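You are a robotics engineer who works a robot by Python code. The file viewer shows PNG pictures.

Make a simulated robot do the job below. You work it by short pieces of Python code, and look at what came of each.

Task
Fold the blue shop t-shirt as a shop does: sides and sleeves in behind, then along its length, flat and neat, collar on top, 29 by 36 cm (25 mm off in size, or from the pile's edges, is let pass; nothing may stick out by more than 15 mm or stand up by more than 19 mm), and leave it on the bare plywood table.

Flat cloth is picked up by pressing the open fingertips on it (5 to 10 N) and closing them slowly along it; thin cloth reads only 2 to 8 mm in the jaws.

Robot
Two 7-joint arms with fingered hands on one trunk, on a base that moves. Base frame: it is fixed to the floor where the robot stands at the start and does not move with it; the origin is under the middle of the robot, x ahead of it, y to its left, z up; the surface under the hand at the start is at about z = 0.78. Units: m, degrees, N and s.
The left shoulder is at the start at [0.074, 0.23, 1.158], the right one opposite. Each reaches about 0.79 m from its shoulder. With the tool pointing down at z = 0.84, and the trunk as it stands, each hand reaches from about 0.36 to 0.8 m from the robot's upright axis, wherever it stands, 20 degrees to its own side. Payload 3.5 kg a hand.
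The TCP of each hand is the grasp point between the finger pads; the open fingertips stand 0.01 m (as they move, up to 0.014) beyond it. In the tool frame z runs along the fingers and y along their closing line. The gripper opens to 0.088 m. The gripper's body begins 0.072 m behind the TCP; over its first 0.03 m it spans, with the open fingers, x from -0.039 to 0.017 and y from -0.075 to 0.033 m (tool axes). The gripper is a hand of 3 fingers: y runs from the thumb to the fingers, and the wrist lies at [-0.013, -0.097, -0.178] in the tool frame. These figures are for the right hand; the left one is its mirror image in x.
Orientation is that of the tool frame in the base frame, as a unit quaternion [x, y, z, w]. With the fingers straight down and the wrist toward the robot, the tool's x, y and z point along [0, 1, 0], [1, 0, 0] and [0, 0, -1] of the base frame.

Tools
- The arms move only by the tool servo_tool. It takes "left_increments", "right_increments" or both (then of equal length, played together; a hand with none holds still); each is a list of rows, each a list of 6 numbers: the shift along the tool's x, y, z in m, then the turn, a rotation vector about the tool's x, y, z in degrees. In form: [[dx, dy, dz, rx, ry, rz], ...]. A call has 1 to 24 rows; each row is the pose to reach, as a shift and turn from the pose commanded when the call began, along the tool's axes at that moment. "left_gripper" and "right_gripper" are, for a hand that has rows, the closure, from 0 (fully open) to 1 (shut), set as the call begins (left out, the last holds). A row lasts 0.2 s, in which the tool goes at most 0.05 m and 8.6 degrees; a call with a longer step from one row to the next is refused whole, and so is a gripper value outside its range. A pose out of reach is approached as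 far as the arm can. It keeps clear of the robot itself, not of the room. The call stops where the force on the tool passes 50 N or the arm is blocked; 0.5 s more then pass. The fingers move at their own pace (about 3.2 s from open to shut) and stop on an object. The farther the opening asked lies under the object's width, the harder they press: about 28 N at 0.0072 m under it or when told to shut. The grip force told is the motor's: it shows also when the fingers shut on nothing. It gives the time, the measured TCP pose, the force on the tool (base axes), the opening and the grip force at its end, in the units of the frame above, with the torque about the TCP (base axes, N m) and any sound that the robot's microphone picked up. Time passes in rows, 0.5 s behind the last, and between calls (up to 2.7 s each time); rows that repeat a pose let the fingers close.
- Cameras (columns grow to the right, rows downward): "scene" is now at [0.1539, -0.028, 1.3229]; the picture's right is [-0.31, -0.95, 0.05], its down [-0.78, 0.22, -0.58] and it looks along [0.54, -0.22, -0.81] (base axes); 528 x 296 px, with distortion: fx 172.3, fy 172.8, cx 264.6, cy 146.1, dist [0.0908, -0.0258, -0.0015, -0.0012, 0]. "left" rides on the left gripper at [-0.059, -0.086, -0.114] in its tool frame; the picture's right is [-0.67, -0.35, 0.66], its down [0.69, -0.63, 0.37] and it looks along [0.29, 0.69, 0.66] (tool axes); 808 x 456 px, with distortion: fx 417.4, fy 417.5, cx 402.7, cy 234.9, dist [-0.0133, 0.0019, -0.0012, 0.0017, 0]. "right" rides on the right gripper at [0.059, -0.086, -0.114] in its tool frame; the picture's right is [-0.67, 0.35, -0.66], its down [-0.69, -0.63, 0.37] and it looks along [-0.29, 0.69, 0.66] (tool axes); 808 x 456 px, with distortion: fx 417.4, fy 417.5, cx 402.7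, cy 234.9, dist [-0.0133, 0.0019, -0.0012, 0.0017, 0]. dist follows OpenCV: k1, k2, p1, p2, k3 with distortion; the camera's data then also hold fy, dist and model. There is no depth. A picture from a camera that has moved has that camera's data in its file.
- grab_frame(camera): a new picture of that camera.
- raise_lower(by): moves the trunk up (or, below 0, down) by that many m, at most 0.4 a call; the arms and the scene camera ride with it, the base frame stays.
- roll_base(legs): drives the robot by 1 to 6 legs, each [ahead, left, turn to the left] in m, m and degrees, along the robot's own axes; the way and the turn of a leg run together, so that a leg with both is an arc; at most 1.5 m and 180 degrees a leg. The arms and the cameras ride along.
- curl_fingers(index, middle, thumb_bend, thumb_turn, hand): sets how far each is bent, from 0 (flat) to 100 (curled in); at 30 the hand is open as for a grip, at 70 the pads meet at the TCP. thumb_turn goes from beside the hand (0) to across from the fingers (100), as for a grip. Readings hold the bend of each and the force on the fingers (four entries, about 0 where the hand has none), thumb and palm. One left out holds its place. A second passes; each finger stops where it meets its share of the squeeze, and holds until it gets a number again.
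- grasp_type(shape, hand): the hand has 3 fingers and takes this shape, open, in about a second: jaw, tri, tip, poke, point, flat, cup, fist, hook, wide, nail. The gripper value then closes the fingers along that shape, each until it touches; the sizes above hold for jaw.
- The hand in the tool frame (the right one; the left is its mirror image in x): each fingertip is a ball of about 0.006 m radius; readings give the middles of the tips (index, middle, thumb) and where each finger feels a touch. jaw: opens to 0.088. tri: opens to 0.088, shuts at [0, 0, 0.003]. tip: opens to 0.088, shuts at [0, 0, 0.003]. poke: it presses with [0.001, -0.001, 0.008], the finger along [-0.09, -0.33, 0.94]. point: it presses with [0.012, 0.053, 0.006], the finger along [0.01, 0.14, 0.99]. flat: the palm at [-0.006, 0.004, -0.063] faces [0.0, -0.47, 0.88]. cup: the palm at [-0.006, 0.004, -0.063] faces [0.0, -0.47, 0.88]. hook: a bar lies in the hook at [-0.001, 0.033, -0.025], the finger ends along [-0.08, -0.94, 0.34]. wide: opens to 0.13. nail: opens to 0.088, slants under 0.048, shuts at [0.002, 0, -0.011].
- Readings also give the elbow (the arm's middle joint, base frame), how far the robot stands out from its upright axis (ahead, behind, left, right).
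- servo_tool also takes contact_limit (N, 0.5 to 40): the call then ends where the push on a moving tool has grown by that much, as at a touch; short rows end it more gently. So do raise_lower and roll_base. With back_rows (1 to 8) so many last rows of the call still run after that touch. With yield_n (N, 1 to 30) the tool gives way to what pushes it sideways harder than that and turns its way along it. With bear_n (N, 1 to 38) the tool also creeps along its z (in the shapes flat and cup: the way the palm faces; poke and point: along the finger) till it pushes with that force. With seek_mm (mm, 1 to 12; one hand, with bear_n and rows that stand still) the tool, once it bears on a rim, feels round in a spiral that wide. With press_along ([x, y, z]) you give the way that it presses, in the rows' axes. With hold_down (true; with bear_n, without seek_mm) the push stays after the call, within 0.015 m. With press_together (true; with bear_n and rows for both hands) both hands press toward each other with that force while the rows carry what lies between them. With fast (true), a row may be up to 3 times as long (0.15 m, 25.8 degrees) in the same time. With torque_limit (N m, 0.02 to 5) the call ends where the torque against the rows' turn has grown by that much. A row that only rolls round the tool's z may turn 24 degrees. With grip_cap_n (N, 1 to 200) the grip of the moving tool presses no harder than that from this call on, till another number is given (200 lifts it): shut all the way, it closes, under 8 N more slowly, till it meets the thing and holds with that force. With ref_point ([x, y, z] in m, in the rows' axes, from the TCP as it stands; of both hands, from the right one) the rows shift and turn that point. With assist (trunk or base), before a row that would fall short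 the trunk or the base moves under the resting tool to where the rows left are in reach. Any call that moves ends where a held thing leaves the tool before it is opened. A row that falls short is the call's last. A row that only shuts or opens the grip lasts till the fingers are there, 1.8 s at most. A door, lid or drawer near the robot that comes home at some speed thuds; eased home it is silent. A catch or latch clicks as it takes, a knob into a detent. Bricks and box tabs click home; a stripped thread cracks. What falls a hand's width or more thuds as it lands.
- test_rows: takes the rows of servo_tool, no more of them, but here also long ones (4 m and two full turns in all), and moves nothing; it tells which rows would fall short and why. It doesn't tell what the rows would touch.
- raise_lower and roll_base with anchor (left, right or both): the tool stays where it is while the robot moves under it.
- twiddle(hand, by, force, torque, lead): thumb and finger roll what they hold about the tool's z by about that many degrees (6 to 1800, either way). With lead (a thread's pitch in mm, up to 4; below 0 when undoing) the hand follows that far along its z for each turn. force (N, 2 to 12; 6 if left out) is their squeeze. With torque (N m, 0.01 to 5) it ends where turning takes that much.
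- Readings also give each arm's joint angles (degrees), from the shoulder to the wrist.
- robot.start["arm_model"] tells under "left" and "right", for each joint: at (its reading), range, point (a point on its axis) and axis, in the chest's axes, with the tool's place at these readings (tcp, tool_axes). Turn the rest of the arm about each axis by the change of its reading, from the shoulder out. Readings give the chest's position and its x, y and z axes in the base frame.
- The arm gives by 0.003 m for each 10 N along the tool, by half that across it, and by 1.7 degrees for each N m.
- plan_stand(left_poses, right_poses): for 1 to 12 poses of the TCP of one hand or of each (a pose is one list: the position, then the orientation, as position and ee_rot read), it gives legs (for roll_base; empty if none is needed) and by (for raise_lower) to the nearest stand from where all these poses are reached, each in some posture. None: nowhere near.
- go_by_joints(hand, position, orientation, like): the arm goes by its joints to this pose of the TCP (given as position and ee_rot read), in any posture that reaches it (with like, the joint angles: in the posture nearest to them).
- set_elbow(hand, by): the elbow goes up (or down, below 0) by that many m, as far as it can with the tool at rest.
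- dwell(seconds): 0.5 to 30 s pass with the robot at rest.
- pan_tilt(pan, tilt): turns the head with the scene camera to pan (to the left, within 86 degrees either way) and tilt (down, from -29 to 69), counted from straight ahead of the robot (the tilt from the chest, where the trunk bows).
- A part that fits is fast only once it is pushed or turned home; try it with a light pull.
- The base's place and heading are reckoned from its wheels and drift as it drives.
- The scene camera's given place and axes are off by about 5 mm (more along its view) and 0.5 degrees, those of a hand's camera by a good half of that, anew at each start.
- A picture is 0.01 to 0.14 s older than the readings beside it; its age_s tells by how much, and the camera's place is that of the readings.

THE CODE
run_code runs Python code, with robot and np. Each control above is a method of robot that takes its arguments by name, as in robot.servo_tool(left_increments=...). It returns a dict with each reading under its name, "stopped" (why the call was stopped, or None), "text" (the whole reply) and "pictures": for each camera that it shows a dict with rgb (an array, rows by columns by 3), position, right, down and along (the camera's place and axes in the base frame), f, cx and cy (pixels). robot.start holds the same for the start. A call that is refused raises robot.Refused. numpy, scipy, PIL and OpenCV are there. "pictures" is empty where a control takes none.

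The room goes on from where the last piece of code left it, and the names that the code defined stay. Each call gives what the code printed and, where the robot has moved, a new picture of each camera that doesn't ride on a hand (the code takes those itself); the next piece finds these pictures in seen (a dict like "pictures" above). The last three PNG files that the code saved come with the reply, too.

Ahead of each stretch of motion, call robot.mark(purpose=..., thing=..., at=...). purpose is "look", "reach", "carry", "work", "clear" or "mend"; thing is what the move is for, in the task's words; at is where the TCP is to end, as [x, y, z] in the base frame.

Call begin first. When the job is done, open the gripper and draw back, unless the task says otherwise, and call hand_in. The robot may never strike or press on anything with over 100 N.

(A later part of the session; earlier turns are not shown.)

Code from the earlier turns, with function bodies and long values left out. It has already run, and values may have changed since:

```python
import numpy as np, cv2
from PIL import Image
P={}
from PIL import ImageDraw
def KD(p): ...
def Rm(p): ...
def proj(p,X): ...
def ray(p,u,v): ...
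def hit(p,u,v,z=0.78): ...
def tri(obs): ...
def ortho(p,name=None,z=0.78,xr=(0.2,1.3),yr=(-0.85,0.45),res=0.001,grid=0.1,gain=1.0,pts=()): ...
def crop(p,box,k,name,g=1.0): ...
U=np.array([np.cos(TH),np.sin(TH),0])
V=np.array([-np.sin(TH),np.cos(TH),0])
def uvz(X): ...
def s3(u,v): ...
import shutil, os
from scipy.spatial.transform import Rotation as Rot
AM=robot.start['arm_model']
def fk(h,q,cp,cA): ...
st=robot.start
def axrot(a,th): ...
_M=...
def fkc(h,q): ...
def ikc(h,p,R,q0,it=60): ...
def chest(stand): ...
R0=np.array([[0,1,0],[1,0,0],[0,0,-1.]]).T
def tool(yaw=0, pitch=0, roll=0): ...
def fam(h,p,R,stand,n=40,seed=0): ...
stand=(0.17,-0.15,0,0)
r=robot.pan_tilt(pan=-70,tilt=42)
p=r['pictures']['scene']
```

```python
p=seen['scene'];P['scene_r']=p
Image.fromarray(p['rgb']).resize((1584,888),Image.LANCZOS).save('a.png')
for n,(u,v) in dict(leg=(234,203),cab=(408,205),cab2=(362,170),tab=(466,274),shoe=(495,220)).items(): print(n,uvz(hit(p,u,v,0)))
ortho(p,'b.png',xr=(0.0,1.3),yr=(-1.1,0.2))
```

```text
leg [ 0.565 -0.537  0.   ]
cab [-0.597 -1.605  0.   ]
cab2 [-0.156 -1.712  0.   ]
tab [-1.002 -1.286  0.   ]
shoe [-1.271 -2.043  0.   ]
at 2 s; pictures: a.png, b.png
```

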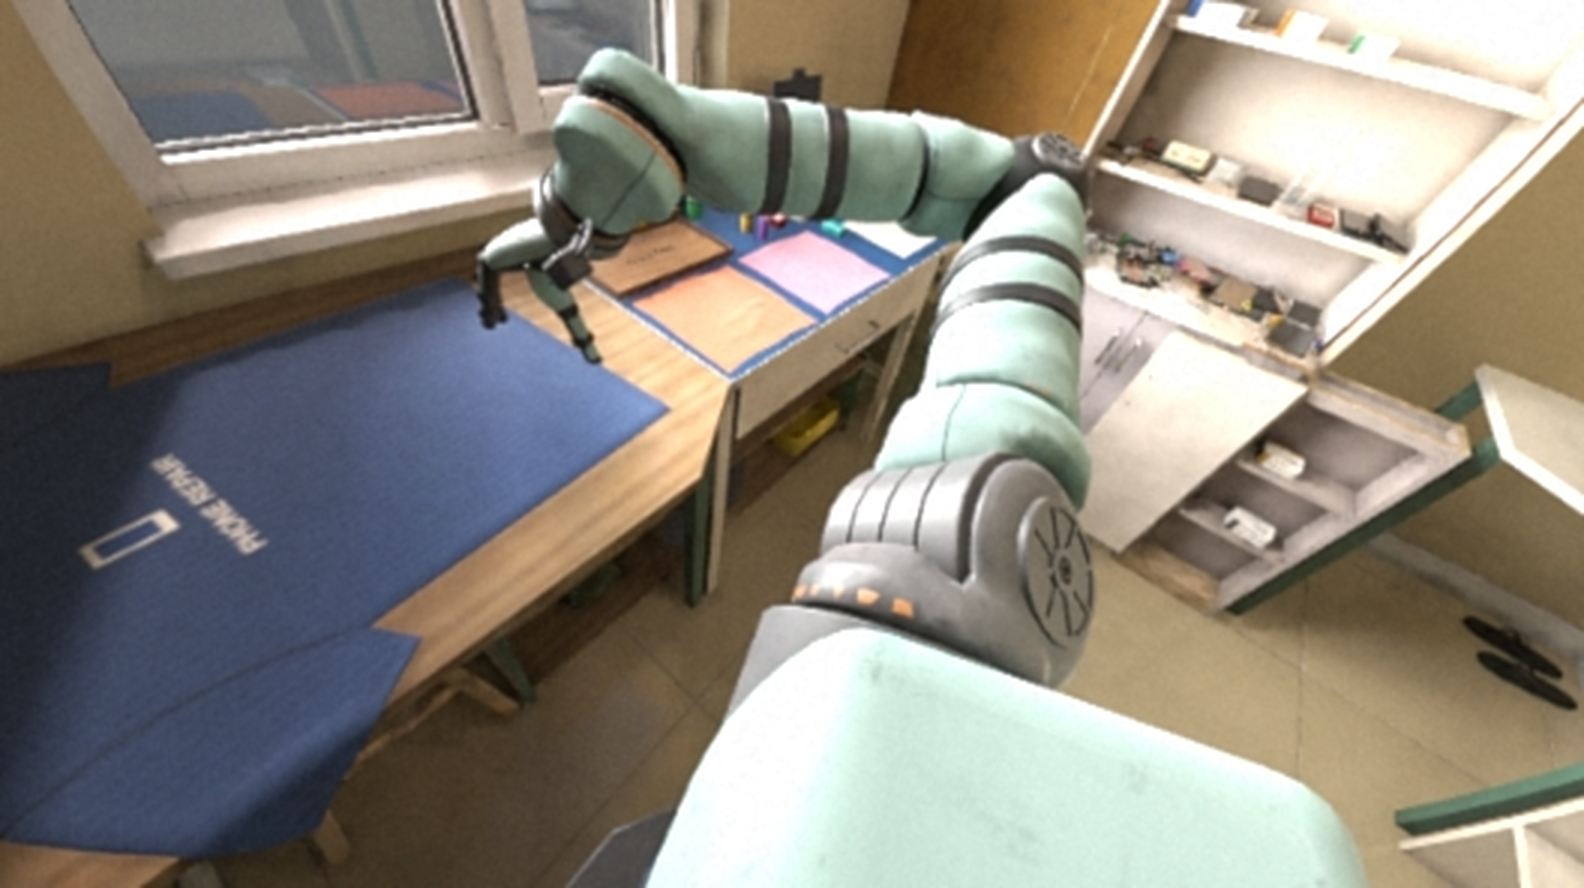

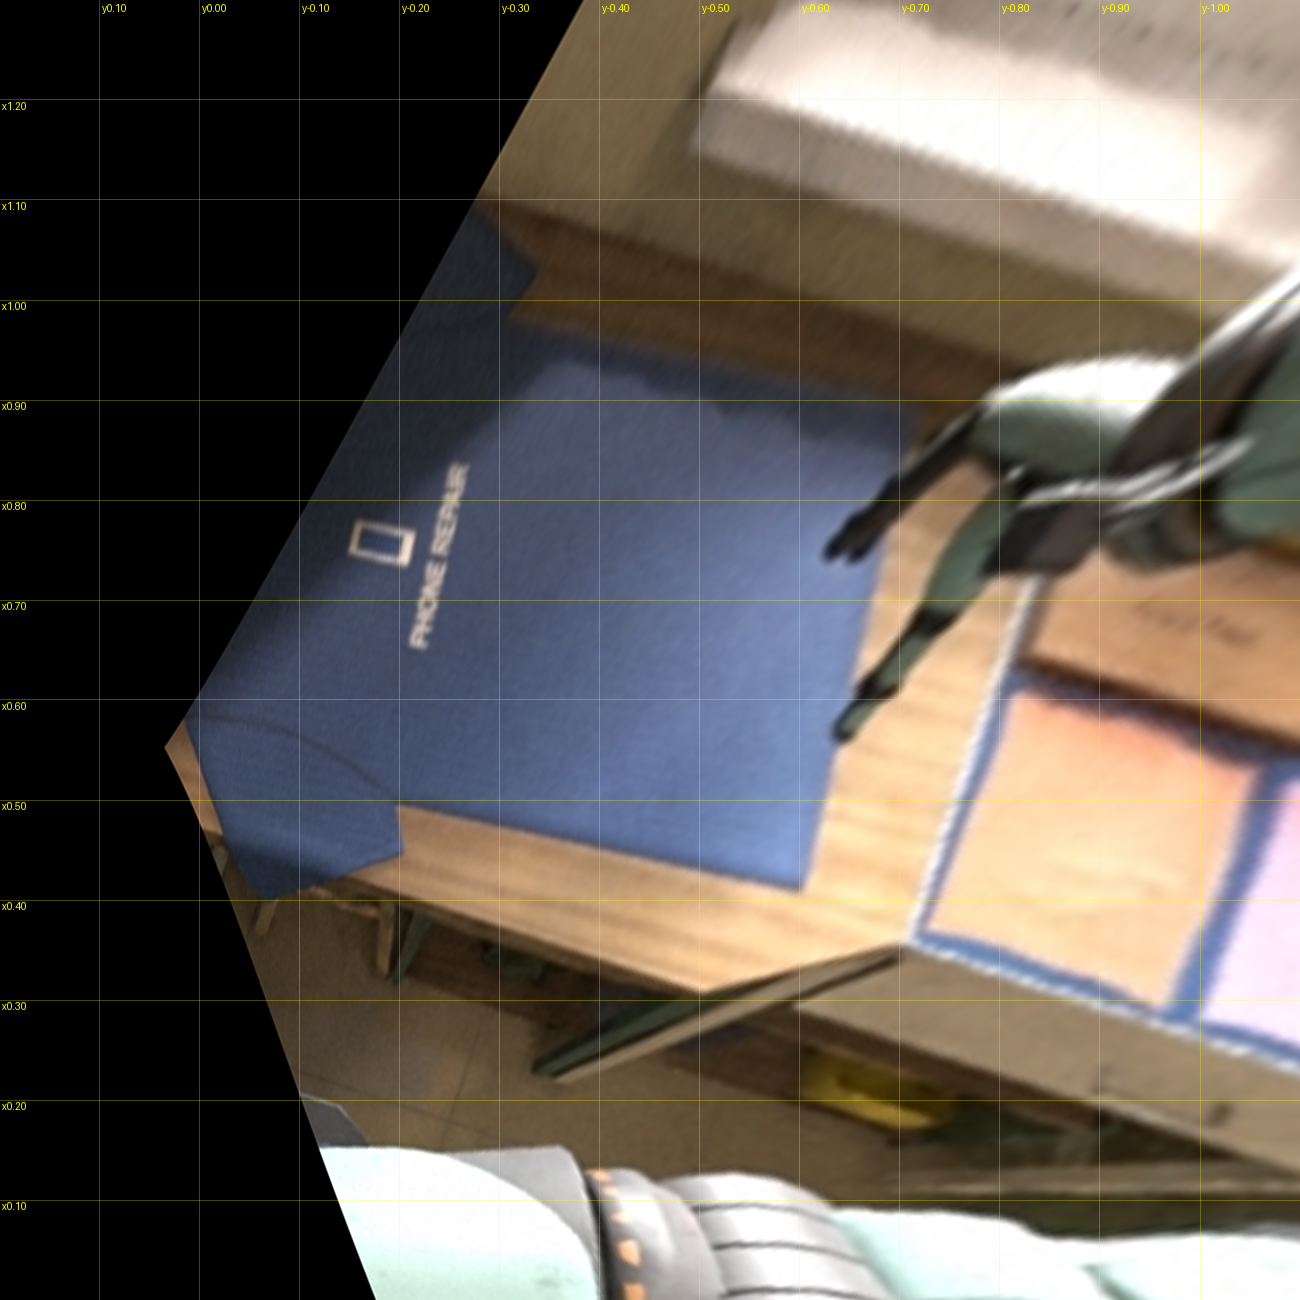

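```python
def hitv(p,u,v,vv):
    r=ray(p,u,v);return p['position']+r*(vv-p['position']@V)/(r@V)
for n,(u,v,vv) in dict(rose=(100,632,0.36),knee=(205,635,0.305),end=(65,880,0.305),frame=(300,570,0.345)).items(): print(n,uvz(hitv(*s3(u,v),vv)))
def track(h,q,poses,stand,show=1):
    cp,C=chest(stand);out=[]
    for i,(p,R) in enumerate(poses):
        q,ok=ikc(h,C.T@(np.array(p)-cp),C.T@R,q)
        pts=fkc(h,q)[2]@C.T+cp
        if i%show==0 or i==len(poses)-1 or not ok: print('  ',np.round(p,2),ok,q.round(0),'el',pts[3].round(2),'wr',pts[5].round(2))
    return q
def line(a,b,n,Ra,Rb=None):
    Rb=Ra if Rb is None else Rb
    w=Rot.from_matrix(Rb@Ra.T).as_rotvec()
    return [(np.array(a)+(np.array(b)-np.array(a))*k/n,Rot.from_rotvec(w*k/n).as_matrix()@Ra) for k in range(1,n+1)]
for stand in [(0.05,-0.27,0,0)]:
    u0,v0=stand[:2]
    print('left')
    q=track('left',st['left_joint angles'],line((u0+.56,v0+.025,1.075),(0.615,0.225,0.79),12,tool()),stand,4)
    q=track('left',q,line((0.615,0.225,0.79),(0.42,0.18,1.28),12,tool()),stand,3)
    q=track('left',q,line((0.42,0.18,1.28),(0.42,0.18,1.0),6,tool()),stand,3)
    q=track('left',q,line((0.42,0.18,1.0),(0.7,0.1,0.85),6,tool()),stand,3)
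    print('right')
    q=track('right',st['right_joint angles'],line((u0+.411,v0-.382,1.036),(0.68,-0.41,0.79),12,tool()),stand,4)
    q=track('right',q,line((0.68,-0.41,0.79),(0.42,-0.46,1.28),12,tool()),stand,3)
    q=track('right',q,line((0.42,-0.46,1.28),(0.42,-0.46,1.0),6,tool()),stand,3)
    q=track('right',q,line((0.42,-0.46,1.0),(0.7,-0.54,0.85),6,tool()),stand,3)
r=robot.test_rows(left_increments=[[0.2,0,0.1,0,0,0],[0.47,0,0.285,0,0,0]]);print(r)
```

```text
rose [0.241 0.36  1.017]
knee [0.238 0.305 1.022]
end [0.14  0.305 1.019]
frame [0.302 0.345 0.946]
left
   [ 0.61 -0.21  1.05] True [ 147.   38. -135.   99.  111.  -43.   92.] el [ 0.33 -0.02  1.38] wr [ 0.51 -0.19  1.23]
   [ 0.61 -0.05  0.96] True [ 136.   57. -145.  109.   75.  -32.  100.] el [0.34 0.09 1.33] wr [ 0.52 -0.04  1.13]
   [0.61 0.11 0.86] True [ 116.   72. -145.   97.   55.  -16.   89.] el [0.33 0.17 1.25] wr [0.52 0.12 1.04]
   [0.61 0.19 0.81] False [ 105.   72. -145.   83.   50.   -1.   83.] el [0.33 0.18 1.21] wr [0.52 0.2  0.99]
   [0.62 0.22 0.79] False [  98.   70. -145.   73.   43.    8.   85.] el [0.33 0.18 1.18] wr [0.52 0.24 0.97]
   [0.6  0.22 0.83] False [ 108.   77. -145.   83.   13.    4.  114.] el [0.31 0.19 1.22] wr [0.52 0.22 1.02]
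   [0.58 0.22 0.87] False [ 100.   91. -124.   90.  -88.   20.  170.] el [0.25 0.23 1.21] wr [0.49 0.23 1.05]
   [0.57 0.21 0.91] False [  93.   99. -107.   97.  -97.   32.  170.] el [0.21 0.25 1.21] wr [0.47 0.23 1.09]
   [0.55 0.21 0.95] False [ 87. 105. -93. 102. -99.  41. 170.] el [0.18 0.25 1.22] wr [0.45 0.22 1.13]
   [0.53 0.21 0.99] False [ 90. 110. -90. 106. -99.  49. 170.] el [0.16 0.25 1.23] wr [0.44 0.22 1.17]
   [0.52 0.2  1.04] False [  99.  114.  -91.  108. -100.   57.  170.] el [0.14 0.25 1.23] wr [0.42 0.22 1.21]
   [0.5  0.2  1.08] False [ 109.  117.  -94.  110. -101.   67.  170.] el [0.12 0.25 1.23] wr [0.4  0.21 1.25]
   [0.48 0.2  1.12] False [ 118.  119.  -93.  110. -103.   78.  170.] el [0.11 0.25 1.23] wr [0.39 0.21 1.29]
   [0.47 0.19 1.16] False [ 121.  119.  -88.  109. -105.   89.  170.] el [0.11 0.25 1.23] wr [0.37 0.2  1.34]
   [0.45 0.19 1.2 ] True [ 123.  119.  -82.  106. -108.   99.  166.] el [0.11 0.25 1.23] wr [0.36 0.2  1.38]
   [0.42 0.18 1.28] True [ 127.  113.  -69.   98. -119.  124.  154.] el [0.13 0.25 1.25] wr [0.32 0.19 1.46]
   [0.42 0.18 1.23] True [ 124.  119.  -74.  106. -111.  111.  162.] el [0.11 0.25 1.23] wr [0.32 0.19 1.41]
   [0.42 0.18 1.14] False [ 126.  129.  -90.  120. -107.   92.  170.] el [0.07 0.25 1.2 ] wr [0.32 0.19 1.32]
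   [0.42 0.18 1.09] False [ 143.  134. -111.  124. -116.   91.  170.] el [0.07 0.26 1.16] wr [0.32 0.19 1.27]
   [0.42 0.18 1.05] False [ 156.  141. -126.  127. -127.   94.  170.] el [0.07 0.25 1.11] wr [0.32 0.19 1.22]
   [0.42 0.18 1.  ] False [ 156.  145. -134.  128. -132.   88.  170.] el [0.06 0.25 1.09] wr [0.33 0.19 1.18]
   [0.47 0.17 0.98] False [ 168.  144. -145.  122. -139.   86.  170.] el [0.09 0.25 1.08] wr [0.36 0.19 1.17]
   [0.51 0.15 0.95] False [ 127.  108. -134.  116. -117.   43.  170.] el [0.17 0.25 1.23] wr [0.42 0.17 1.13]
   [0.56 0.14 0.92] False [  50.   95.  -49.  108. -123.   54.  170.] el [0.21 0.26 1.17] wr [0.47 0.15 1.11]
   [0.61 0.13 0.9 ] True [  32.   56.   -3.   98. -159.   92.  170.] el [0.25 0.2  0.98] wr [0.51 0.14 1.08]
   [0.7  0.1  0.85] True [  47.   44.  -12.   71. -162.   80.  167.] el [0.32 0.14 0.98] wr [0.6  0.11 1.03]
right
   [ 0.48 -0.63  1.02] True [ -42.  107.   55.  125. -118.   64. -150.] el [ 0.14 -0.79  1.22] wr [ 0.38 -0.64  1.19]
   [ 0.55 -0.55  0.93] True [ -56.  138.   51.  114. -129.   44. -114.] el [ 0.27 -0.72  1.26] wr [ 0.46 -0.56  1.11]
   [ 0.59 -0.51  0.89] False [ -64.  145.   56.  105. -133.   43. -105.] el [ 0.3  -0.7   1.24] wr [ 0.49 -0.55  1.09]
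   [ 0.61 -0.49  0.87] False [ -64.  145.   55.  100. -135.   41. -101.] el [ 0.3  -0.7   1.24] wr [ 0.51 -0.56  1.09]
   [ 0.63 -0.47  0.85] False [ -64.  145.   55.   97. -137.   40.  -95.] el [ 0.3  -0.7   1.24] wr [ 0.52 -0.58  1.1 ]
   [ 0.64 -0.45  0.83] False [ -64.  145.   54.   94. -139.   38.  -90.] el [ 0.3  -0.7   1.24] wr [ 0.53 -0.59  1.1 ]
   [ 0.66 -0.43  0.81] False [ -64.  145.   53.   91. -142.   38.  -84.] el [ 0.3  -0.7   1.24] wr [ 0.53 -0.6   1.1 ]
   [ 0.68 -0.41  0.79] False [ -64.  145.   52.   89. -145.   37.  -79.] el [ 0.3  -0.7   1.24] wr [ 0.54 -0.61  1.1 ]
   [ 0.66 -0.41  0.83] False [ -64.  145.   57.   92. -139.   42.  -90.] el [ 0.3  -0.7   1.24] wr [ 0.53 -0.59  1.11]
   [ 0.64 -0.42  0.87] False [ -64.  145.   61.   96. -134.   47.  -99.] el [ 0.3  -0.7   1.25] wr [ 0.52 -0.56  1.13]
   [ 0.62 -0.42  0.91] False [ -64.  145.   66.  101. -132.   54. -107.] el [ 0.3  -0.7   1.25] wr [ 0.51 -0.53  1.14]
   [ 0.59 -0.43  0.95] False [ -64.  145.   72.  105. -130.   61. -114.] el [ 0.3  -0.69  1.25] wr [ 0.5  -0.5   1.16]
   [ 0.57 -0.43  0.99] False [ -64.  145.   78.  109. -128.   69. -121.] el [ 0.3  -0.69  1.25] wr [ 0.48 -0.47  1.19]
   [ 0.55 -0.44  1.04] False [ -61.  145.   82.  113. -125.   75. -125.] el [ 0.3  -0.69  1.27] wr [ 0.45 -0.45  1.21]
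   [ 0.53 -0.44  1.08] True [ -55.  142.   84.  115. -121.   80. -130.] el [ 0.28 -0.7   1.28] wr [ 0.43 -0.45  1.25]
   [ 0.46 -0.45  1.2 ] True [ -38.  136.   89.  114. -110.  100. -146.] el [ 0.23 -0.71  1.31] wr [ 0.37 -0.46  1.38]
   [ 0.42 -0.46  1.28] True [ -26.  136.   91.  106. -108.  115. -159.] el [ 0.21 -0.7   1.33] wr [ 0.32 -0.47  1.46]
   [ 0.42 -0.46  1.23] True [ -31.  132.   92.  116. -108.  109. -150.] el [ 0.21 -0.72  1.32] wr [ 0.32 -0.47  1.41]
   [ 0.42 -0.46  1.09] True [ -45.  128.   86.  137. -118.   90. -126.] el [ 0.22 -0.74  1.28] wr [ 0.32 -0.47  1.27]
   [ 0.42 -0.46  1.  ] False [ -57.  132.   77.  142. -136.   81. -110.] el [ 0.25 -0.74  1.26] wr [ 0.33 -0.48  1.18]
   [ 0.47 -0.47  0.98] True [ -63.  134.   74.  135. -139.   73. -111.] el [ 0.26 -0.73  1.25] wr [ 0.37 -0.49  1.15]
   [ 0.61 -0.51  0.9 ] False [ -64.  145.   57.  100. -128.   42. -111.] el [ 0.3  -0.7   1.24] wr [ 0.51 -0.56  1.1 ]
   [ 0.65 -0.53  0.88] False [ -64.  145.   53.   88. -119.   32. -113.] el [ 0.3  -0.7   1.24] wr [ 0.54 -0.62  1.11]
   [ 0.7  -0.54  0.85] False [ -64.  145.   48.   76. -106.   22. -119.] el [ 0.3  -0.7   1.24] wr [ 0.56 -0.68  1.12]
{'stopped': None, 'text': 'every row is in reach\nleft fingertips at the last pose, as now bent (base frame): [[0.606, 0.491, 0.79], [0.607, 0.505, 0.789], [0.507, 0.496, 0.791]]', 'every row is in reach': '', 'left fingertips at the last pose, as now bent (base frame)': [[0.606, 0.491, 0.79], [0.607, 0.505, 0.789], [0.507, 0.496, 0.791]], 'pictures': {}}
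at 2 s; pictures: scene
```

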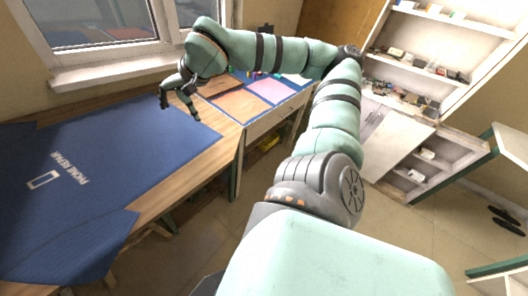

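```python
def rows_from(p0,Rc,poses):
    return [list(map(float,np.r_[Rc.T@(np.array(p)-p0),Rot.from_matrix(Rc.T@R).as_rotvec(degrees=True)])) for p,R in poses]
cur=robot.grab_frame(camera='scene');print([k for k in cur])
def rel(stand,p): return np.array(p)-np.array([stand[0],stand[1],stand[3]])
for stand in [(0.05,-0.27,0,0),(0.0,-0.27,0,0.05)]:
  for pit in (0,30):
    print(stand,pit)
    Lp=[((0.615,0.225,0.79),tool()),((0.58,0.2,1.0),tool(0,pit/2)),((0.42,0.18,1.28),tool(0,pit)),((0.42,0.18,1.03),tool(0,pit/2)),((0.72,0.1,0.85),tool())]
    Rp=[((0.68,-0.41,0.79),tool()),((0.62,-0.43,1.0),tool(0,pit/2)),((0.42,-0.46,1.28),tool(0,pit)),((0.42,-0.46,1.03),tool(0,pit/2)),((0.72,-0.54,0.85),tool())]
    a={}
    for h,pp in(('left',Lp),('right',Rp)):
        a[h+'_increments']=rows_from(np.array(st[h+'_position']),Rot.from_quat(st[h+'_ee_rot']).as_matrix(),[(rel(stand,p),R) for p,R in pp])
    print(robot.test_rows(**a)['text'])
```

```text
['stopped', 'text', 'taken', 'pictures']
(0.05, -0.27, 0, 0) 0
right hand would fall short: row 4 (row 4: joint 4, 5 at its end (1 is at the shoulder); short by 0.058 m and 0.0 degrees; another posture of the arm reaches the last pose; with assist the robot looks for a place from which the rows are in reach)
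left fingertips at the last pose, as now bent (base frame): [[0.718, 0.366, 0.85], [0.719, 0.38, 0.849], [0.619, 0.371, 0.85]]
right fingertips at the last pose, as now bent (base frame): [[0.718, -0.264, 0.85], [0.719, -0.278, 0.849], [0.619, -0.269, 0.851]]
(0.05, -0.27, 0, 0) 30
right hand would fall short: row 4, 5 (row 4: joint 4, 5 at its end (1 is at the shoulder); short by 0.196 m and 12.0 degrees; another posture of the arm reaches the last pose; with assist the robot looks for a place from which the rows are in reach)
left fingertips at the last pose, as now bent (base frame): [[0.718, 0.366, 0.85], [0.719, 0.38, 0.849], [0.619, 0.371, 0.85]]
right fingertips at the last pose, as now bent (base frame): [[0.718, -0.264, 0.85], [0.719, -0.278, 0.849], [0.619, -0.269, 0.851]]
(0.0, -0.27, 0, 0.05) 0
every row is in reach
left fingertips at the last pose, as now bent (base frame): [[0.768, 0.366, 0.8], [0.769, 0.38, 0.799], [0.669, 0.371, 0.801]]
right fingertips at the last pose, as now bent (base frame): [[0.768, -0.264, 0.8], [0.769, -0.278, 0.799], [0.669, -0.269, 0.801]]
(0.0, -0.27, 0, 0.05) 30
right hand would fall short: row 4, 5 (row 4: joint 4, 5 at its end (1 is at the shoulder); short by 0.204 m and 12.0 degrees; another posture of the arm reaches the last pose; with assist the robot looks for a place from which the rows are in reach)
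left fingertips at the last pose, as now bent (base frame): [[0.768, 0.366, 0.8], [0.769, 0.38, 0.799], [0.669, 0.371, 0.801]]
right fingertips at the last pose, as now bent (base frame): [[0.768, -0.264, 0.8], [0.769, -0.278, 0.799], [0.669, -0.269, 0.801]]
at 2 s; pictures: scene
```

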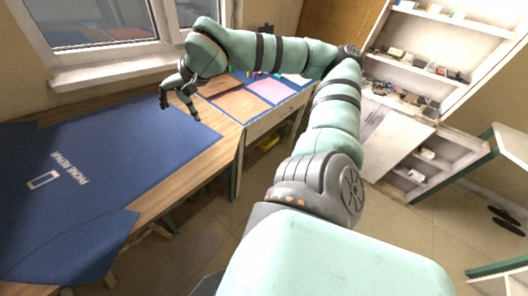

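```python
robot.mark(purpose='reach',thing='blue shop t-shirt',at=[0.467,-0.44,1.075])
r=robot.roll_base(legs=[[-0.028,-0.300,-18.0]])
print(r['stopped'])
r=robot.pan_tilt(pan=15,tilt=36)
print(r['text']);last=r
def grab(c): return robot.grab_frame(camera=c)['pictures'][c]
def orthoT(p,name=None,z=0.78,ur=(0.3,1.2),vr=(-0.62,0.42),res=0.001,grid=0.1,gain=1.3,pts=(),lines=()):
    us=np.arange(ur[1],ur[0],-res);vs=np.arange(vr[1],vr[0],-res)
    Vv,Uu=np.meshgrid(vs,us)
    X=Uu.reshape(-1,1)*U+Vv.reshape(-1,1)*V+np.array([0,0,z])
    uv=np.nan_to_num(proj(p,X),nan=-10).astype(np.float32)
    im=cv2.remap(p['rgb'],uv[:,0].reshape(Uu.shape),uv[:,1].reshape(Uu.shape),cv2.INTER_CUBIC)
    if gain!=1: im=(255*(im/255.)**(1/gain)).astype(np.uint8)
    if name is None: return im
    I=Image.fromarray(im).convert('RGB');D=ImageDraw.Draw(I,'RGBA')
    f=lambda q:((vr[1]-q[1])/res,(ur[1]-q[0])/res)
    for x in np.arange(np.ceil(ur[0]/grid)*grid,ur[1],grid):
        v=(ur[1]-x)/res;D.line([(0,v),(I.width,v)],fill=(255,255,0,50));D.text((2,v),f'u{x:.2f}',fill=(255,255,0,255))
    for y in np.arange(np.ceil(vr[0]/grid)*grid,vr[1],grid):
        u=(vr[1]-y)/res;D.line([(u,0),(u,I.height)],fill=(255,255,0,50));D.text((u+2,2),f'v{y:.2f}',fill=(255,255,0,255))
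    for q in pts:
        u,v=f(q);D.ellipse([u-3,v-3,u+3,v+3],outline=(255,0,0,255))
    for l in lines: D.line([f(q) for q in l],fill=(255,60,60,200))
    I.save(name);return im
S1=grab('scene');L1=grab('left');R1=grab('right')
orthoT(S1,'a.png');orthoT(L1,'b.png');orthoT(R1,'c.png')
```

```text
None
time_s: 6.3
left_position: [0.466, -0.4469, 1.0753]
left_ee_rot: [0.808, 0.589, 0.0, -0.002]
left_ft_force: [0.5, -0.7, 0.3]
left_wrist_torque: [-0.01, 0.03, 0.03]
left_grip_width: 0.0876
left_finger_force: 0.0
left_shape: jaw
left_bend: [30.0, 30.0, 30.0, 97.0]
left_finger forces: [0.0, 0.0, 0.1, 0.1, 0.0, 0.0]
left_fingertips: [[-0.0045, 0.0488, 0.0027], [0.0098, 0.0502, 0.0035], [0.0006, -0.0497, 0.0011]]
left_joint angles: [148.8, 34.8, -130.6, 94.2, 119.3, -48.9, 90.5]
left_elbow: [0.261, -0.17, 1.38]
right_position: [0.1988, -0.7878, 1.0363]
right_ee_rot: [0.809, 0.588, 0.0, -0.001]
right_ft_force: [-0.6, -0.6, 0.3]
right_wrist_torque: [0.05, -0.01, 0.07]
right_grip_width: 0.0876
right_finger_force: 0.1
right_shape: jaw
right_bend: [30.0, 30.0, 30.0, 97.0]
right_finger forces: [0.0, 0.0, 0.0, 0.0, 0.1, 0.0]
right_fingertips: [[0.0049, 0.049, 0.0026], [-0.009, 0.0496, 0.003], [-0.0002, -0.0501, 0.0005]]
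right_joint angles: [-41.3, 100.3, 60.4, 125.9, -116.5, 72.2, -159.6]
right_elbow: [-0.181, -0.823, 1.203]
trunk travel left (down, up): [-0.208, 0.246]
robot x, y, heading: [-0.0759, -0.3003, -17.8]
stands out: [0.62, 0.25, 0.3, 0.61]
chest position: [-0.0547, -0.3061, 1.1305]
chest axes: [[0.9387, -0.3037, -0.1628], [0.3081, 0.9514, 0.0015], [0.1544, -0.0516, 0.9867]]
head pan, tilt: [15.0, 36.0]
at 6 s; pictures: scene, a.png, b.png, c.png
```

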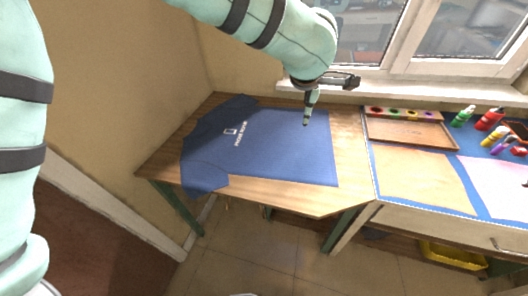

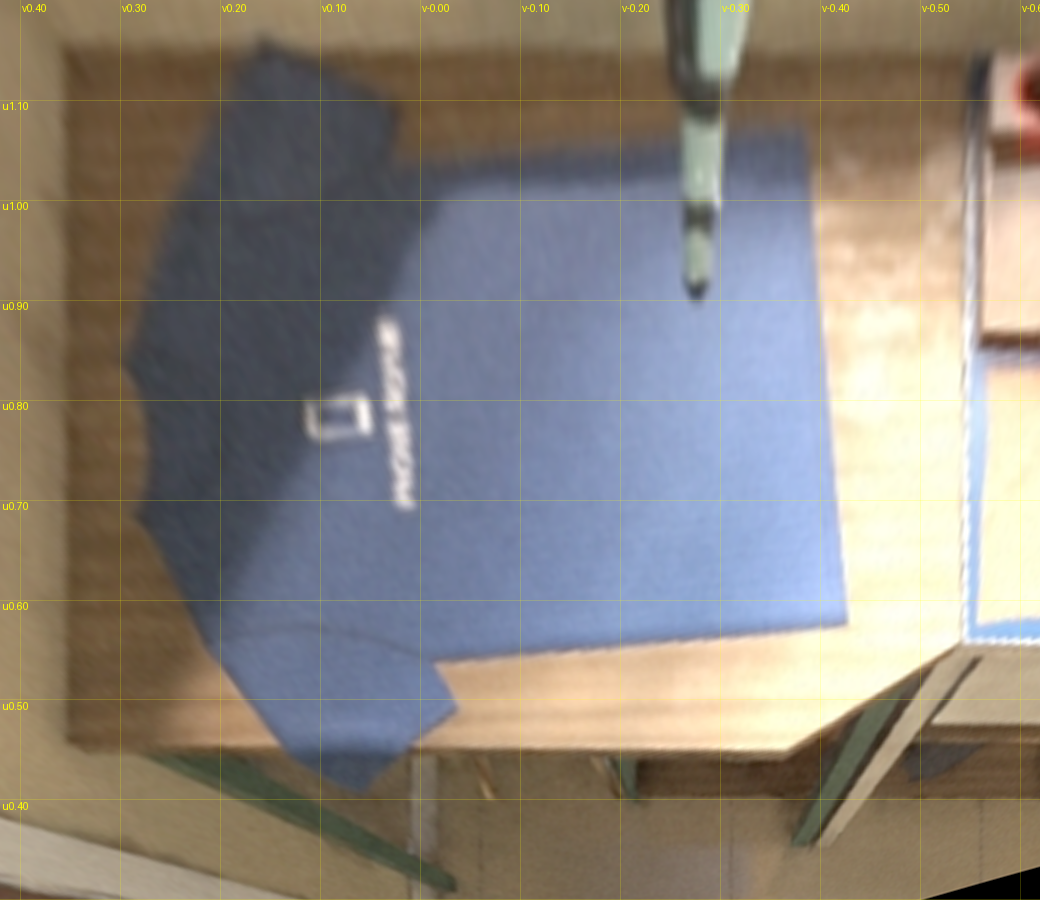

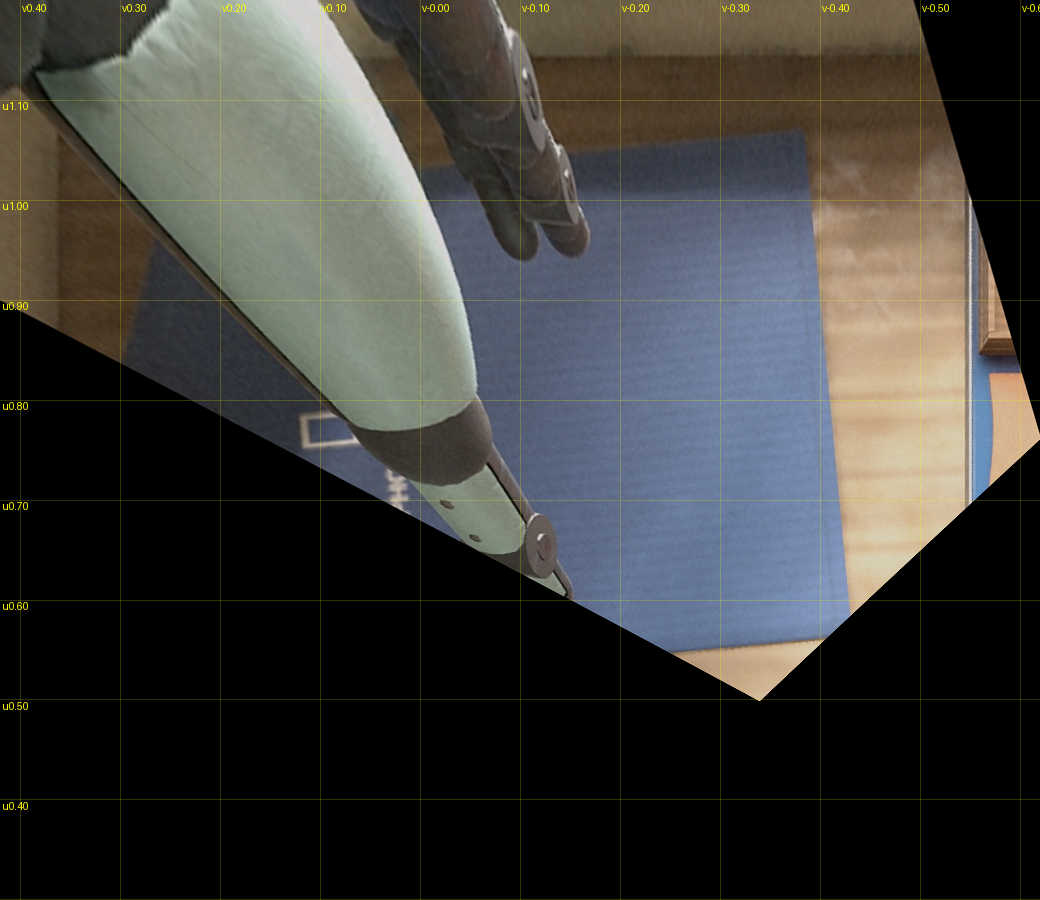

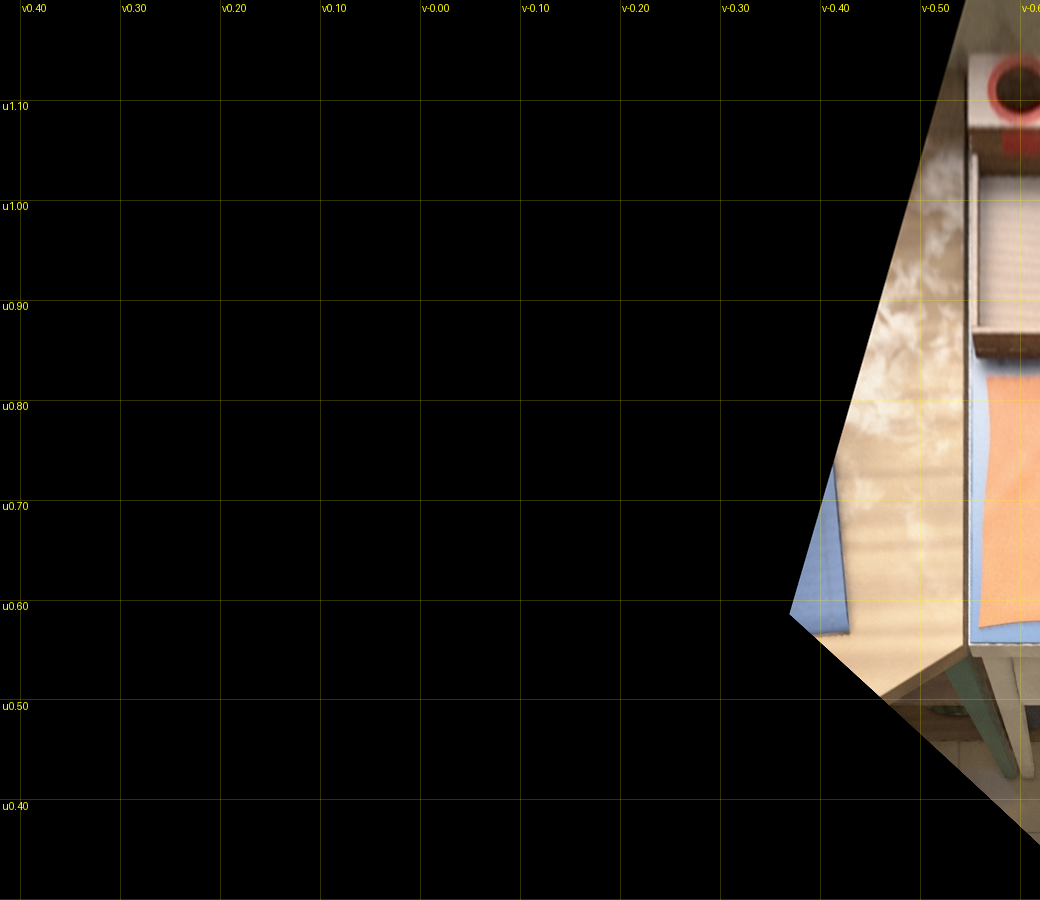

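```python
from scipy.interpolate import PchipInterpolator
from scipy.spatial.transform import Slerp
TB=np.stack([U,V,[0,0,1.]],1)   # table -> base
def pose(h,r=None):
    r=r or last
    return TB.T@np.array(r[h+'_position']),TB.T@Rot.from_quat(r[h+'_ee_rot']).as_matrix()
def info(r=None):
    r=r or last
    print('t',r['time_s'],'stopped',r['stopped'],'base',uvz(list(r['robot x, y, heading'][:2])+[0])[:2],round(r['robot x, y, heading'][2]+18,1),'chest z',r['chest position'][2])
    for h in('left','right'):
        p,R=pose(h,r);e=Rot.from_matrix(R@R0.T).as_euler('ZYX',degrees=True)
        print(h,p.round(4),'ypr',np.round([e[0],-e[1],e[2]],1),'F',(TB.T@np.array(r[h+'_ft_force'])).round(1),'w',r[h+'_grip_width'],'gf',r[h+'_finger_force'],r[h+'_finger forces'],'el',uvz(r[h+'_elbow']),'q',np.round(r[h+'_joint angles']))
    for l in r['text'].split('\n'):
        if any(k in l for k in('sound','short','touch','stop','left the','slip')): print('  >',l)
def path(way,step=0.04,rstep=7.0,n=None,ease=True):
    """way: {hand:[(p,R),...]} same count; smooth curve through them"""
    fs={};K=len(next(iter(way.values())));seg=np.zeros(K)
    W={h:[pose(h)]+[(np.array(p,float),R) for p,R in w] for h,w in way.items()}
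    for h,w in W.items():
        for i in range(K):
            seg[i]=max(seg[i],np.linalg.norm(w[i+1][0]-w[i][0])/step,np.degrees(Rot.from_matrix(w[i+1][1]@w[i][1].T).magnitude())/rstep,1e-3)
    T=np.r_[0,np.cumsum(seg)]
    if n is None: n=int(np.ceil(T[-1]))+(2 if ease else 0)
    if ease and n>=5:
        wv=np.ones(n);wv[0]=wv[-1]=0.35;wv[1]=wv[-2]=0.75
    else: wv=np.ones(n)
    tt=np.minimum(np.cumsum(wv)/wv.sum()*T[-1],T[-1]);out={}
    for h,w in W.items():
        f=PchipInterpolator(T,np.array([a for a,b in w]));s=Slerp(T,Rot.from_matrix(np.array([b for a,b in w])))
        out[h]=[(f(t),s(t).as_matrix()) for t in tt]
    return out
def torows(ps): return {h+'_increments':rows_from(*pose(h),v) for h,v in ps.items()}
def test(way,**k):
    ps=path(way,**k);n=len(next(iter(ps.values())))
    if n>24:
        idx=np.linspace(0,n-1,24).round().astype(int);ps={h:[v[i] for i in idx] for h,v in ps.items()}
    print(n,'rows:',robot.test_rows(**torows(ps))['text'].split('\nleft fingertips')[0].split('\nright fingertips')[0])
def go(way,step=0.04,rstep=7.0,n=None,ease=True,hold=0,quiet=False,**kw):
    global last
    ps=path(way,step,rstep,n,ease);ps={h:v+[v[-1]]*hold for h,v in ps.items()}
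    n=len(next(iter(ps.values())));parts=int(np.ceil(n/24))
    for idx in np.array_split(np.arange(n),parts):
        last=robot.servo_tool(**torows({h:[v[i] for i in idx] for h,v in ps.items()}),**kw)
        if last['stopped']: break
    if not quiet: info()
    return last
def mark(pu,p,thing='blue shop t-shirt'): robot.mark(purpose=pu,thing=thing,at=[float(a) for a in (TB@np.array(p)).round(3)])
info()
way={'left':[((0.60,0.0,0.99),tool(3)),((0.607,0.215,0.87),tool(5.5))],'right':[((0.58,-0.55,0.97),tool(3)),((0.672,-0.40,0.87),tool(5.5))]}
test(way)
mark('reach',(0.607,0.215,0.87))
go(way,left_gripper=0.52,right_gripper=0.52)
L2=grab('left');R2=grab('right')
orthoT(L2,'a.png',ur=(0.45,0.95),vr=(-0.1,0.4),res=0.0005,grid=0.05,gain=1.6);orthoT(R2,'b.png',ur=(0.5,1.0),vr=(-0.55,-0.05),res=0.0005,grid=0.05)
```

```text
t 6.3 stopped None base [ 0.021 -0.309] 0.2 chest z 1.1305
left [ 0.5813 -0.281   1.0753] ypr [ 0.2 -0.2  0.1] F [ 0.7 -0.5  0.3] w 0.0876 gf 0.0 [0.0, 0.0, 0.1, 0.1, 0.0, 0.0] el [ 0.301 -0.081  1.38 ] q [ 149.   35. -131.   94.  119.  -49.   90.]
right [ 0.4325 -0.6878  1.0363] ypr [ 0.  -0.1  0.1] F [-0.4 -0.8  0.3] w 0.0876 gf 0.1 [0.0, 0.0, 0.0, 0.0, 0.1, 0.0] el [ 0.082 -0.839  1.203] q [ -41.  100.   60.  126. -116.   72. -160.]
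16 rows: every row is in reach
t 11.5 stopped None base [ 0.021 -0.309] 0.2 chest z 1.1303
left [0.6064 0.2161 0.8707] ypr [ 5.5 -0.   0.2] F [ 1.3 -0.6  0.4] w 0.0418 gf 0.1 [0.0, 0.0, 0.1, 0.0, 0.0, 0.0] el [0.254 0.185 1.189] q [  92.   84. -114.   74.  116.  -25.   16.]
right [ 0.6722 -0.3982  0.8702] ypr [5.4 0.2 0. ] F [ 0.3 -0.4  1.2] w 0.0426 gf 0.0 [0.1, 0.0, 0.0, 0.0, 0.0, 0.1] el [ 0.386 -0.635  1.097] q [  84.   40.  -75.   78. -147.   70. -138.]
at 12 s; pictures: scene, a.png, b.png
```

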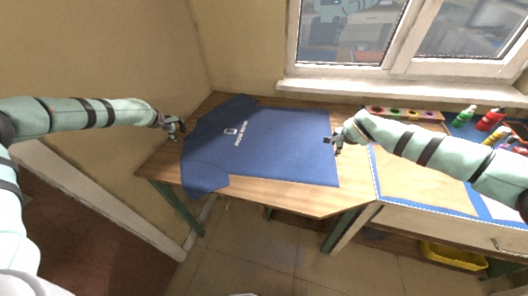

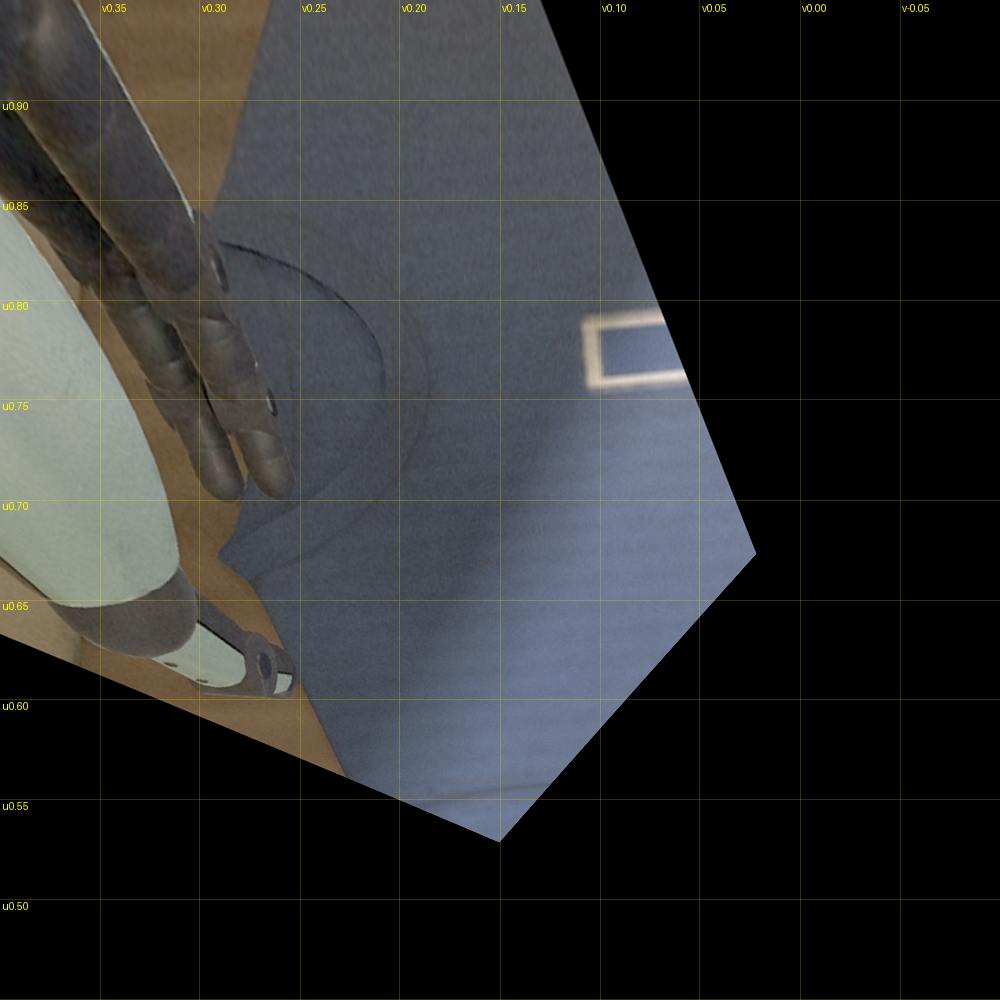

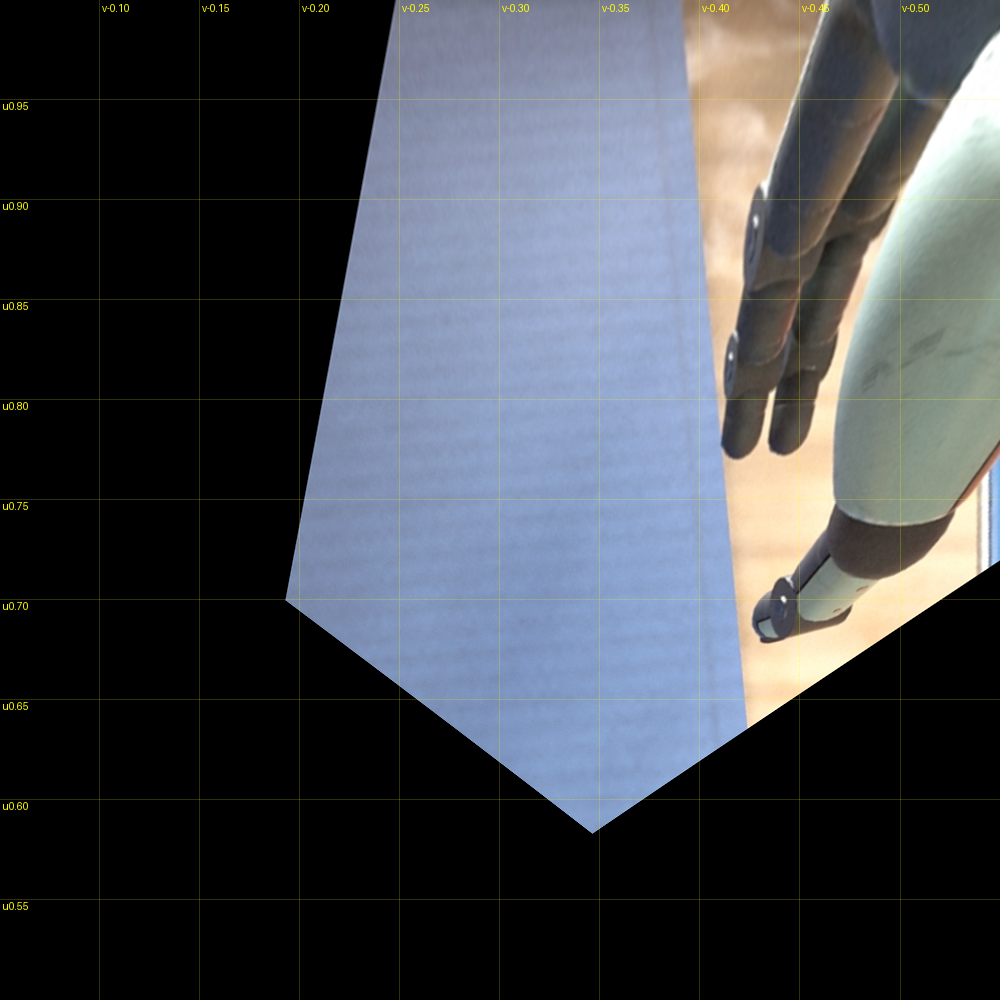

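```python
GL=np.array([0.614,0.225]);GR=np.array([0.6727,-0.400])
mark('reach',(*GL,0.79))
go({'left':[((*GL,0.802),tool(5.4))],'right':[((*GR,0.802),tool(5.4))]},step=0.025)
Z=[[0,0,0,0,0,0]]
last=robot.servo_tool(left_increments=Z*8,right_increments=Z*8,bear_n=7);info();print(last['text'])
def cams(names=('left','right'),g=1.4):
    out={}
    for c,f in zip(names,'abc'):
        p=grab(c);out[c]=p
        im=Image.fromarray((255*(p['rgb']/255.)**(1/g)).astype(np.uint8))
        if c=='scene': im=im.resize((1584,888),Image.LANCZOS)
        im.save(f+'.png')
    return out
c3=cams()
```

```text
t 13.6 stopped None base [ 0.021 -0.309] 0.2 chest z 1.1303
left [0.6138 0.2237 0.8019] ypr [ 5.5 -0.1 -0.5] F [ 0.8 -0.7  0.6] w 0.0418 gf 0.2 [0.0, 0.0, 0.0, 0.0, 0.1, 0.1] el [0.274 0.177 1.136] q [  77.   76. -105.   63.  123.  -21.    3.]
right [ 0.6714 -0.4018  0.8036] ypr [ 5.4 -0.   0. ] F [-0.7  0.2 -0.3] w 0.0426 gf 0.0 [0.0, 0.1, 0.1, 0.1, 0.0, 0.0] el [ 0.381 -0.626  1.06 ] q [  78.   36.  -77.   72. -150.   62. -135.]
t 15.5 stopped None base [ 0.021 -0.309] 0.2 chest z 1.1305
left [0.6132 0.2239 0.7911] ypr [ 5.4  0.1 -0.5] F [ 1.4 -0.2  3. ] w 0.042 gf 0.0 [0.1, 0.1, 0.0, 0.1, 0.0, 0.0] el [0.276 0.175 1.126] q [  75.   75. -103.   61.  124.  -20.    2.]
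right [ 0.6716 -0.4012  0.7912] ypr [5.5 0.2 0. ] F [-0.5  0.4  8.3] w 0.0428 gf 0.0 [0.0, 0.0, 0.1, 0.1, 0.1, 0.1] el [ 0.38  -0.621  1.052] q [  77.   35.  -77.   70. -151.   61. -135.]
time_s: 15.5
left_position: [0.6524, 0.0234, 0.7911]
left_ee_rot: [0.78, 0.625, -0.003, 0.003]
left_ft_force: [1.3, -0.6, 3.0]
left_mean force: [0.55, -1.45, 1.64]
left_wrist_torque: [0.03, 0.08, 0.1]
left_grip_width: 0.042
left_finger_force: 0.0
left_shape: jaw
left_bend: [51.0, 51.0, 51.0, 100.0]
left_finger forces: [0.1, 0.1, 0.0, 0.1, 0.0, 0.0]
left_fingertips: [[-0.0048, 0.0263, 0.0028], [0.0086, 0.0268, 0.0023], [0.0003, -0.0276, 0.0026]]
left_joint angles: [74.7, 75.0, -102.8, 61.0, 124.2, -20.4, 1.6]
left_elbow: [0.317, 0.081, 1.126]
right_position: [0.5148, -0.5891, 0.7912]
right_ee_rot: [0.78, 0.626, 0.001, 0.001]
right_ft_force: [-0.4, 0.5, 8.3]
right_mean force: [-0.36, 0.04, 2.68]
right_wrist_torque: [-0.08, -0.11, 0.11]
right_grip_width: 0.0428
right_finger_force: 0.0
right_shape: jaw
right_bend: [51.0, 51.0, 51.0, 100.0]
right_finger forces: [0.0, 0.0, 0.1, 0.1, 0.1, 0.1]
right_fingertips: [[0.005, 0.0268, 0.0033], [-0.0085, 0.0272, 0.0036], [-0.0003, -0.0272, 0.0029]]
right_joint angles: [77.0, 34.8, -77.2, 69.9, -150.9, 60.7, -134.6]
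right_elbow: [0.17, -0.708, 1.052]
left joints allow a turn about the tool's z of: [40.0, 0.0]
right joints allow a turn about the tool's z of: [70.0, -20.0]
trunk travel left (down, up): [-0.208, 0.246]
robot x, y, heading: [-0.0759, -0.3003, -17.8]
stands out: [0.71, 0.25, 0.58, 0.38]
chest position: [-0.0539, -0.3034, 1.1305]
chest axes: [[0.9387, -0.3041, -0.1627], [0.308, 0.9514, -0.001], [0.155, -0.0492, 0.9867]]
head pan, tilt: [15.0, 36.0]
at 16 s; pictures: scene, a.png, b.png
```

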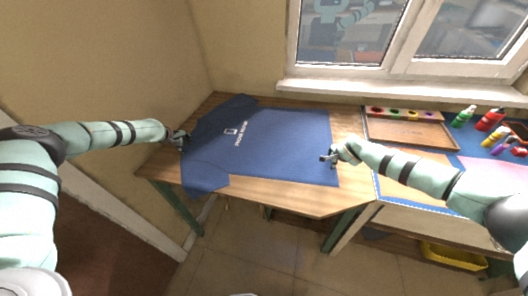

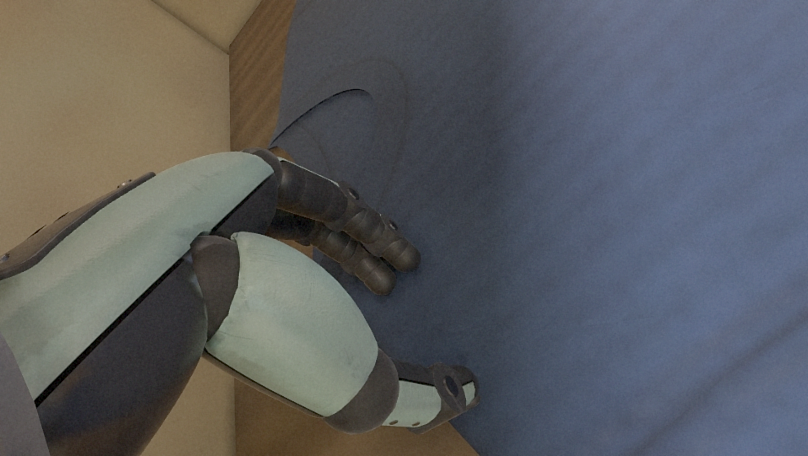

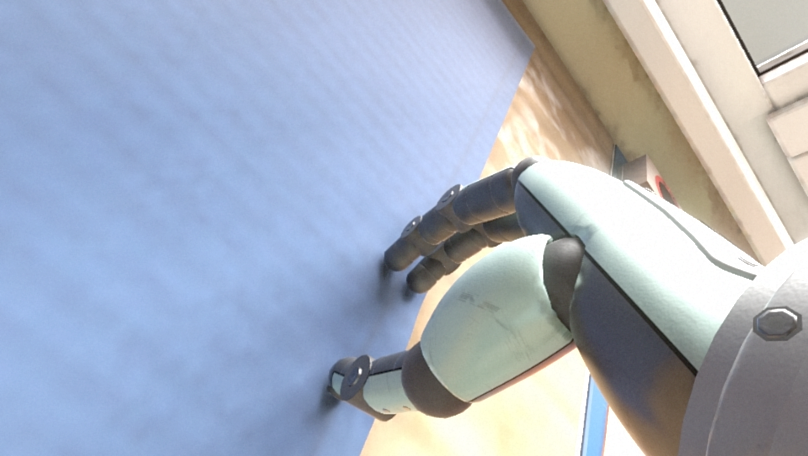

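```python
last=robot.servo_tool(left_increments=Z*4,right_increments=Z*4,bear_n=7);info()
last=robot.servo_tool(left_increments=Z*10,right_increments=Z*10,bear_n=7,left_gripper=1,right_gripper=1);info()
c3=cams()
```

```text
t 16.7 stopped None base [ 0.021 -0.309] 0.2 chest z 1.1304
left [0.6138 0.2238 0.7909] ypr [ 5.4  0.2 -0.5] F [-0.8  0.1  6.6] w 0.0418 gf 0.1 [0.0, 0.1, 0.0, 0.1, 0.0, 0.0] el [0.277 0.175 1.125] q [  74.   75. -103.   61.  124.  -20.    2.]
right [ 0.6715 -0.4011  0.7914] ypr [5.5 0.3 0. ] F [0.6 0.4 7.3] w 0.0422 gf 0.1 [0.0, 0.0, 0.0, 0.0, 0.0, 0.1] el [ 0.38  -0.621  1.052] q [  77.   35.  -77.   70. -151.   61. -134.]
t 21.1 stopped None base [ 0.021 -0.309] 0.2 chest z 1.1304
left [0.614  0.2233 0.7913] ypr [ 5.4  0.1 -0.5] F [-0.  -2.1  6.8] w 0.0 gf 28.6 [0.0, 0.1, 0.1, 0.0, 0.0, 0.1] el [0.277 0.175 1.125] q [  75.   75. -103.   61.  124.  -21.    2.]
right [ 0.6712 -0.4007  0.7922] ypr [5.5 0.2 0. ] F [-0.1  1.2  6.7] w 0.0 gf 27.9 [0.0, 0.1, 0.0, 0.0, 0.0, 0.1] el [ 0.38  -0.621  1.053] q [  77.   35.  -77.   70. -151.   61. -135.]
at 21 s; pictures: scene, a.png, b.png
```

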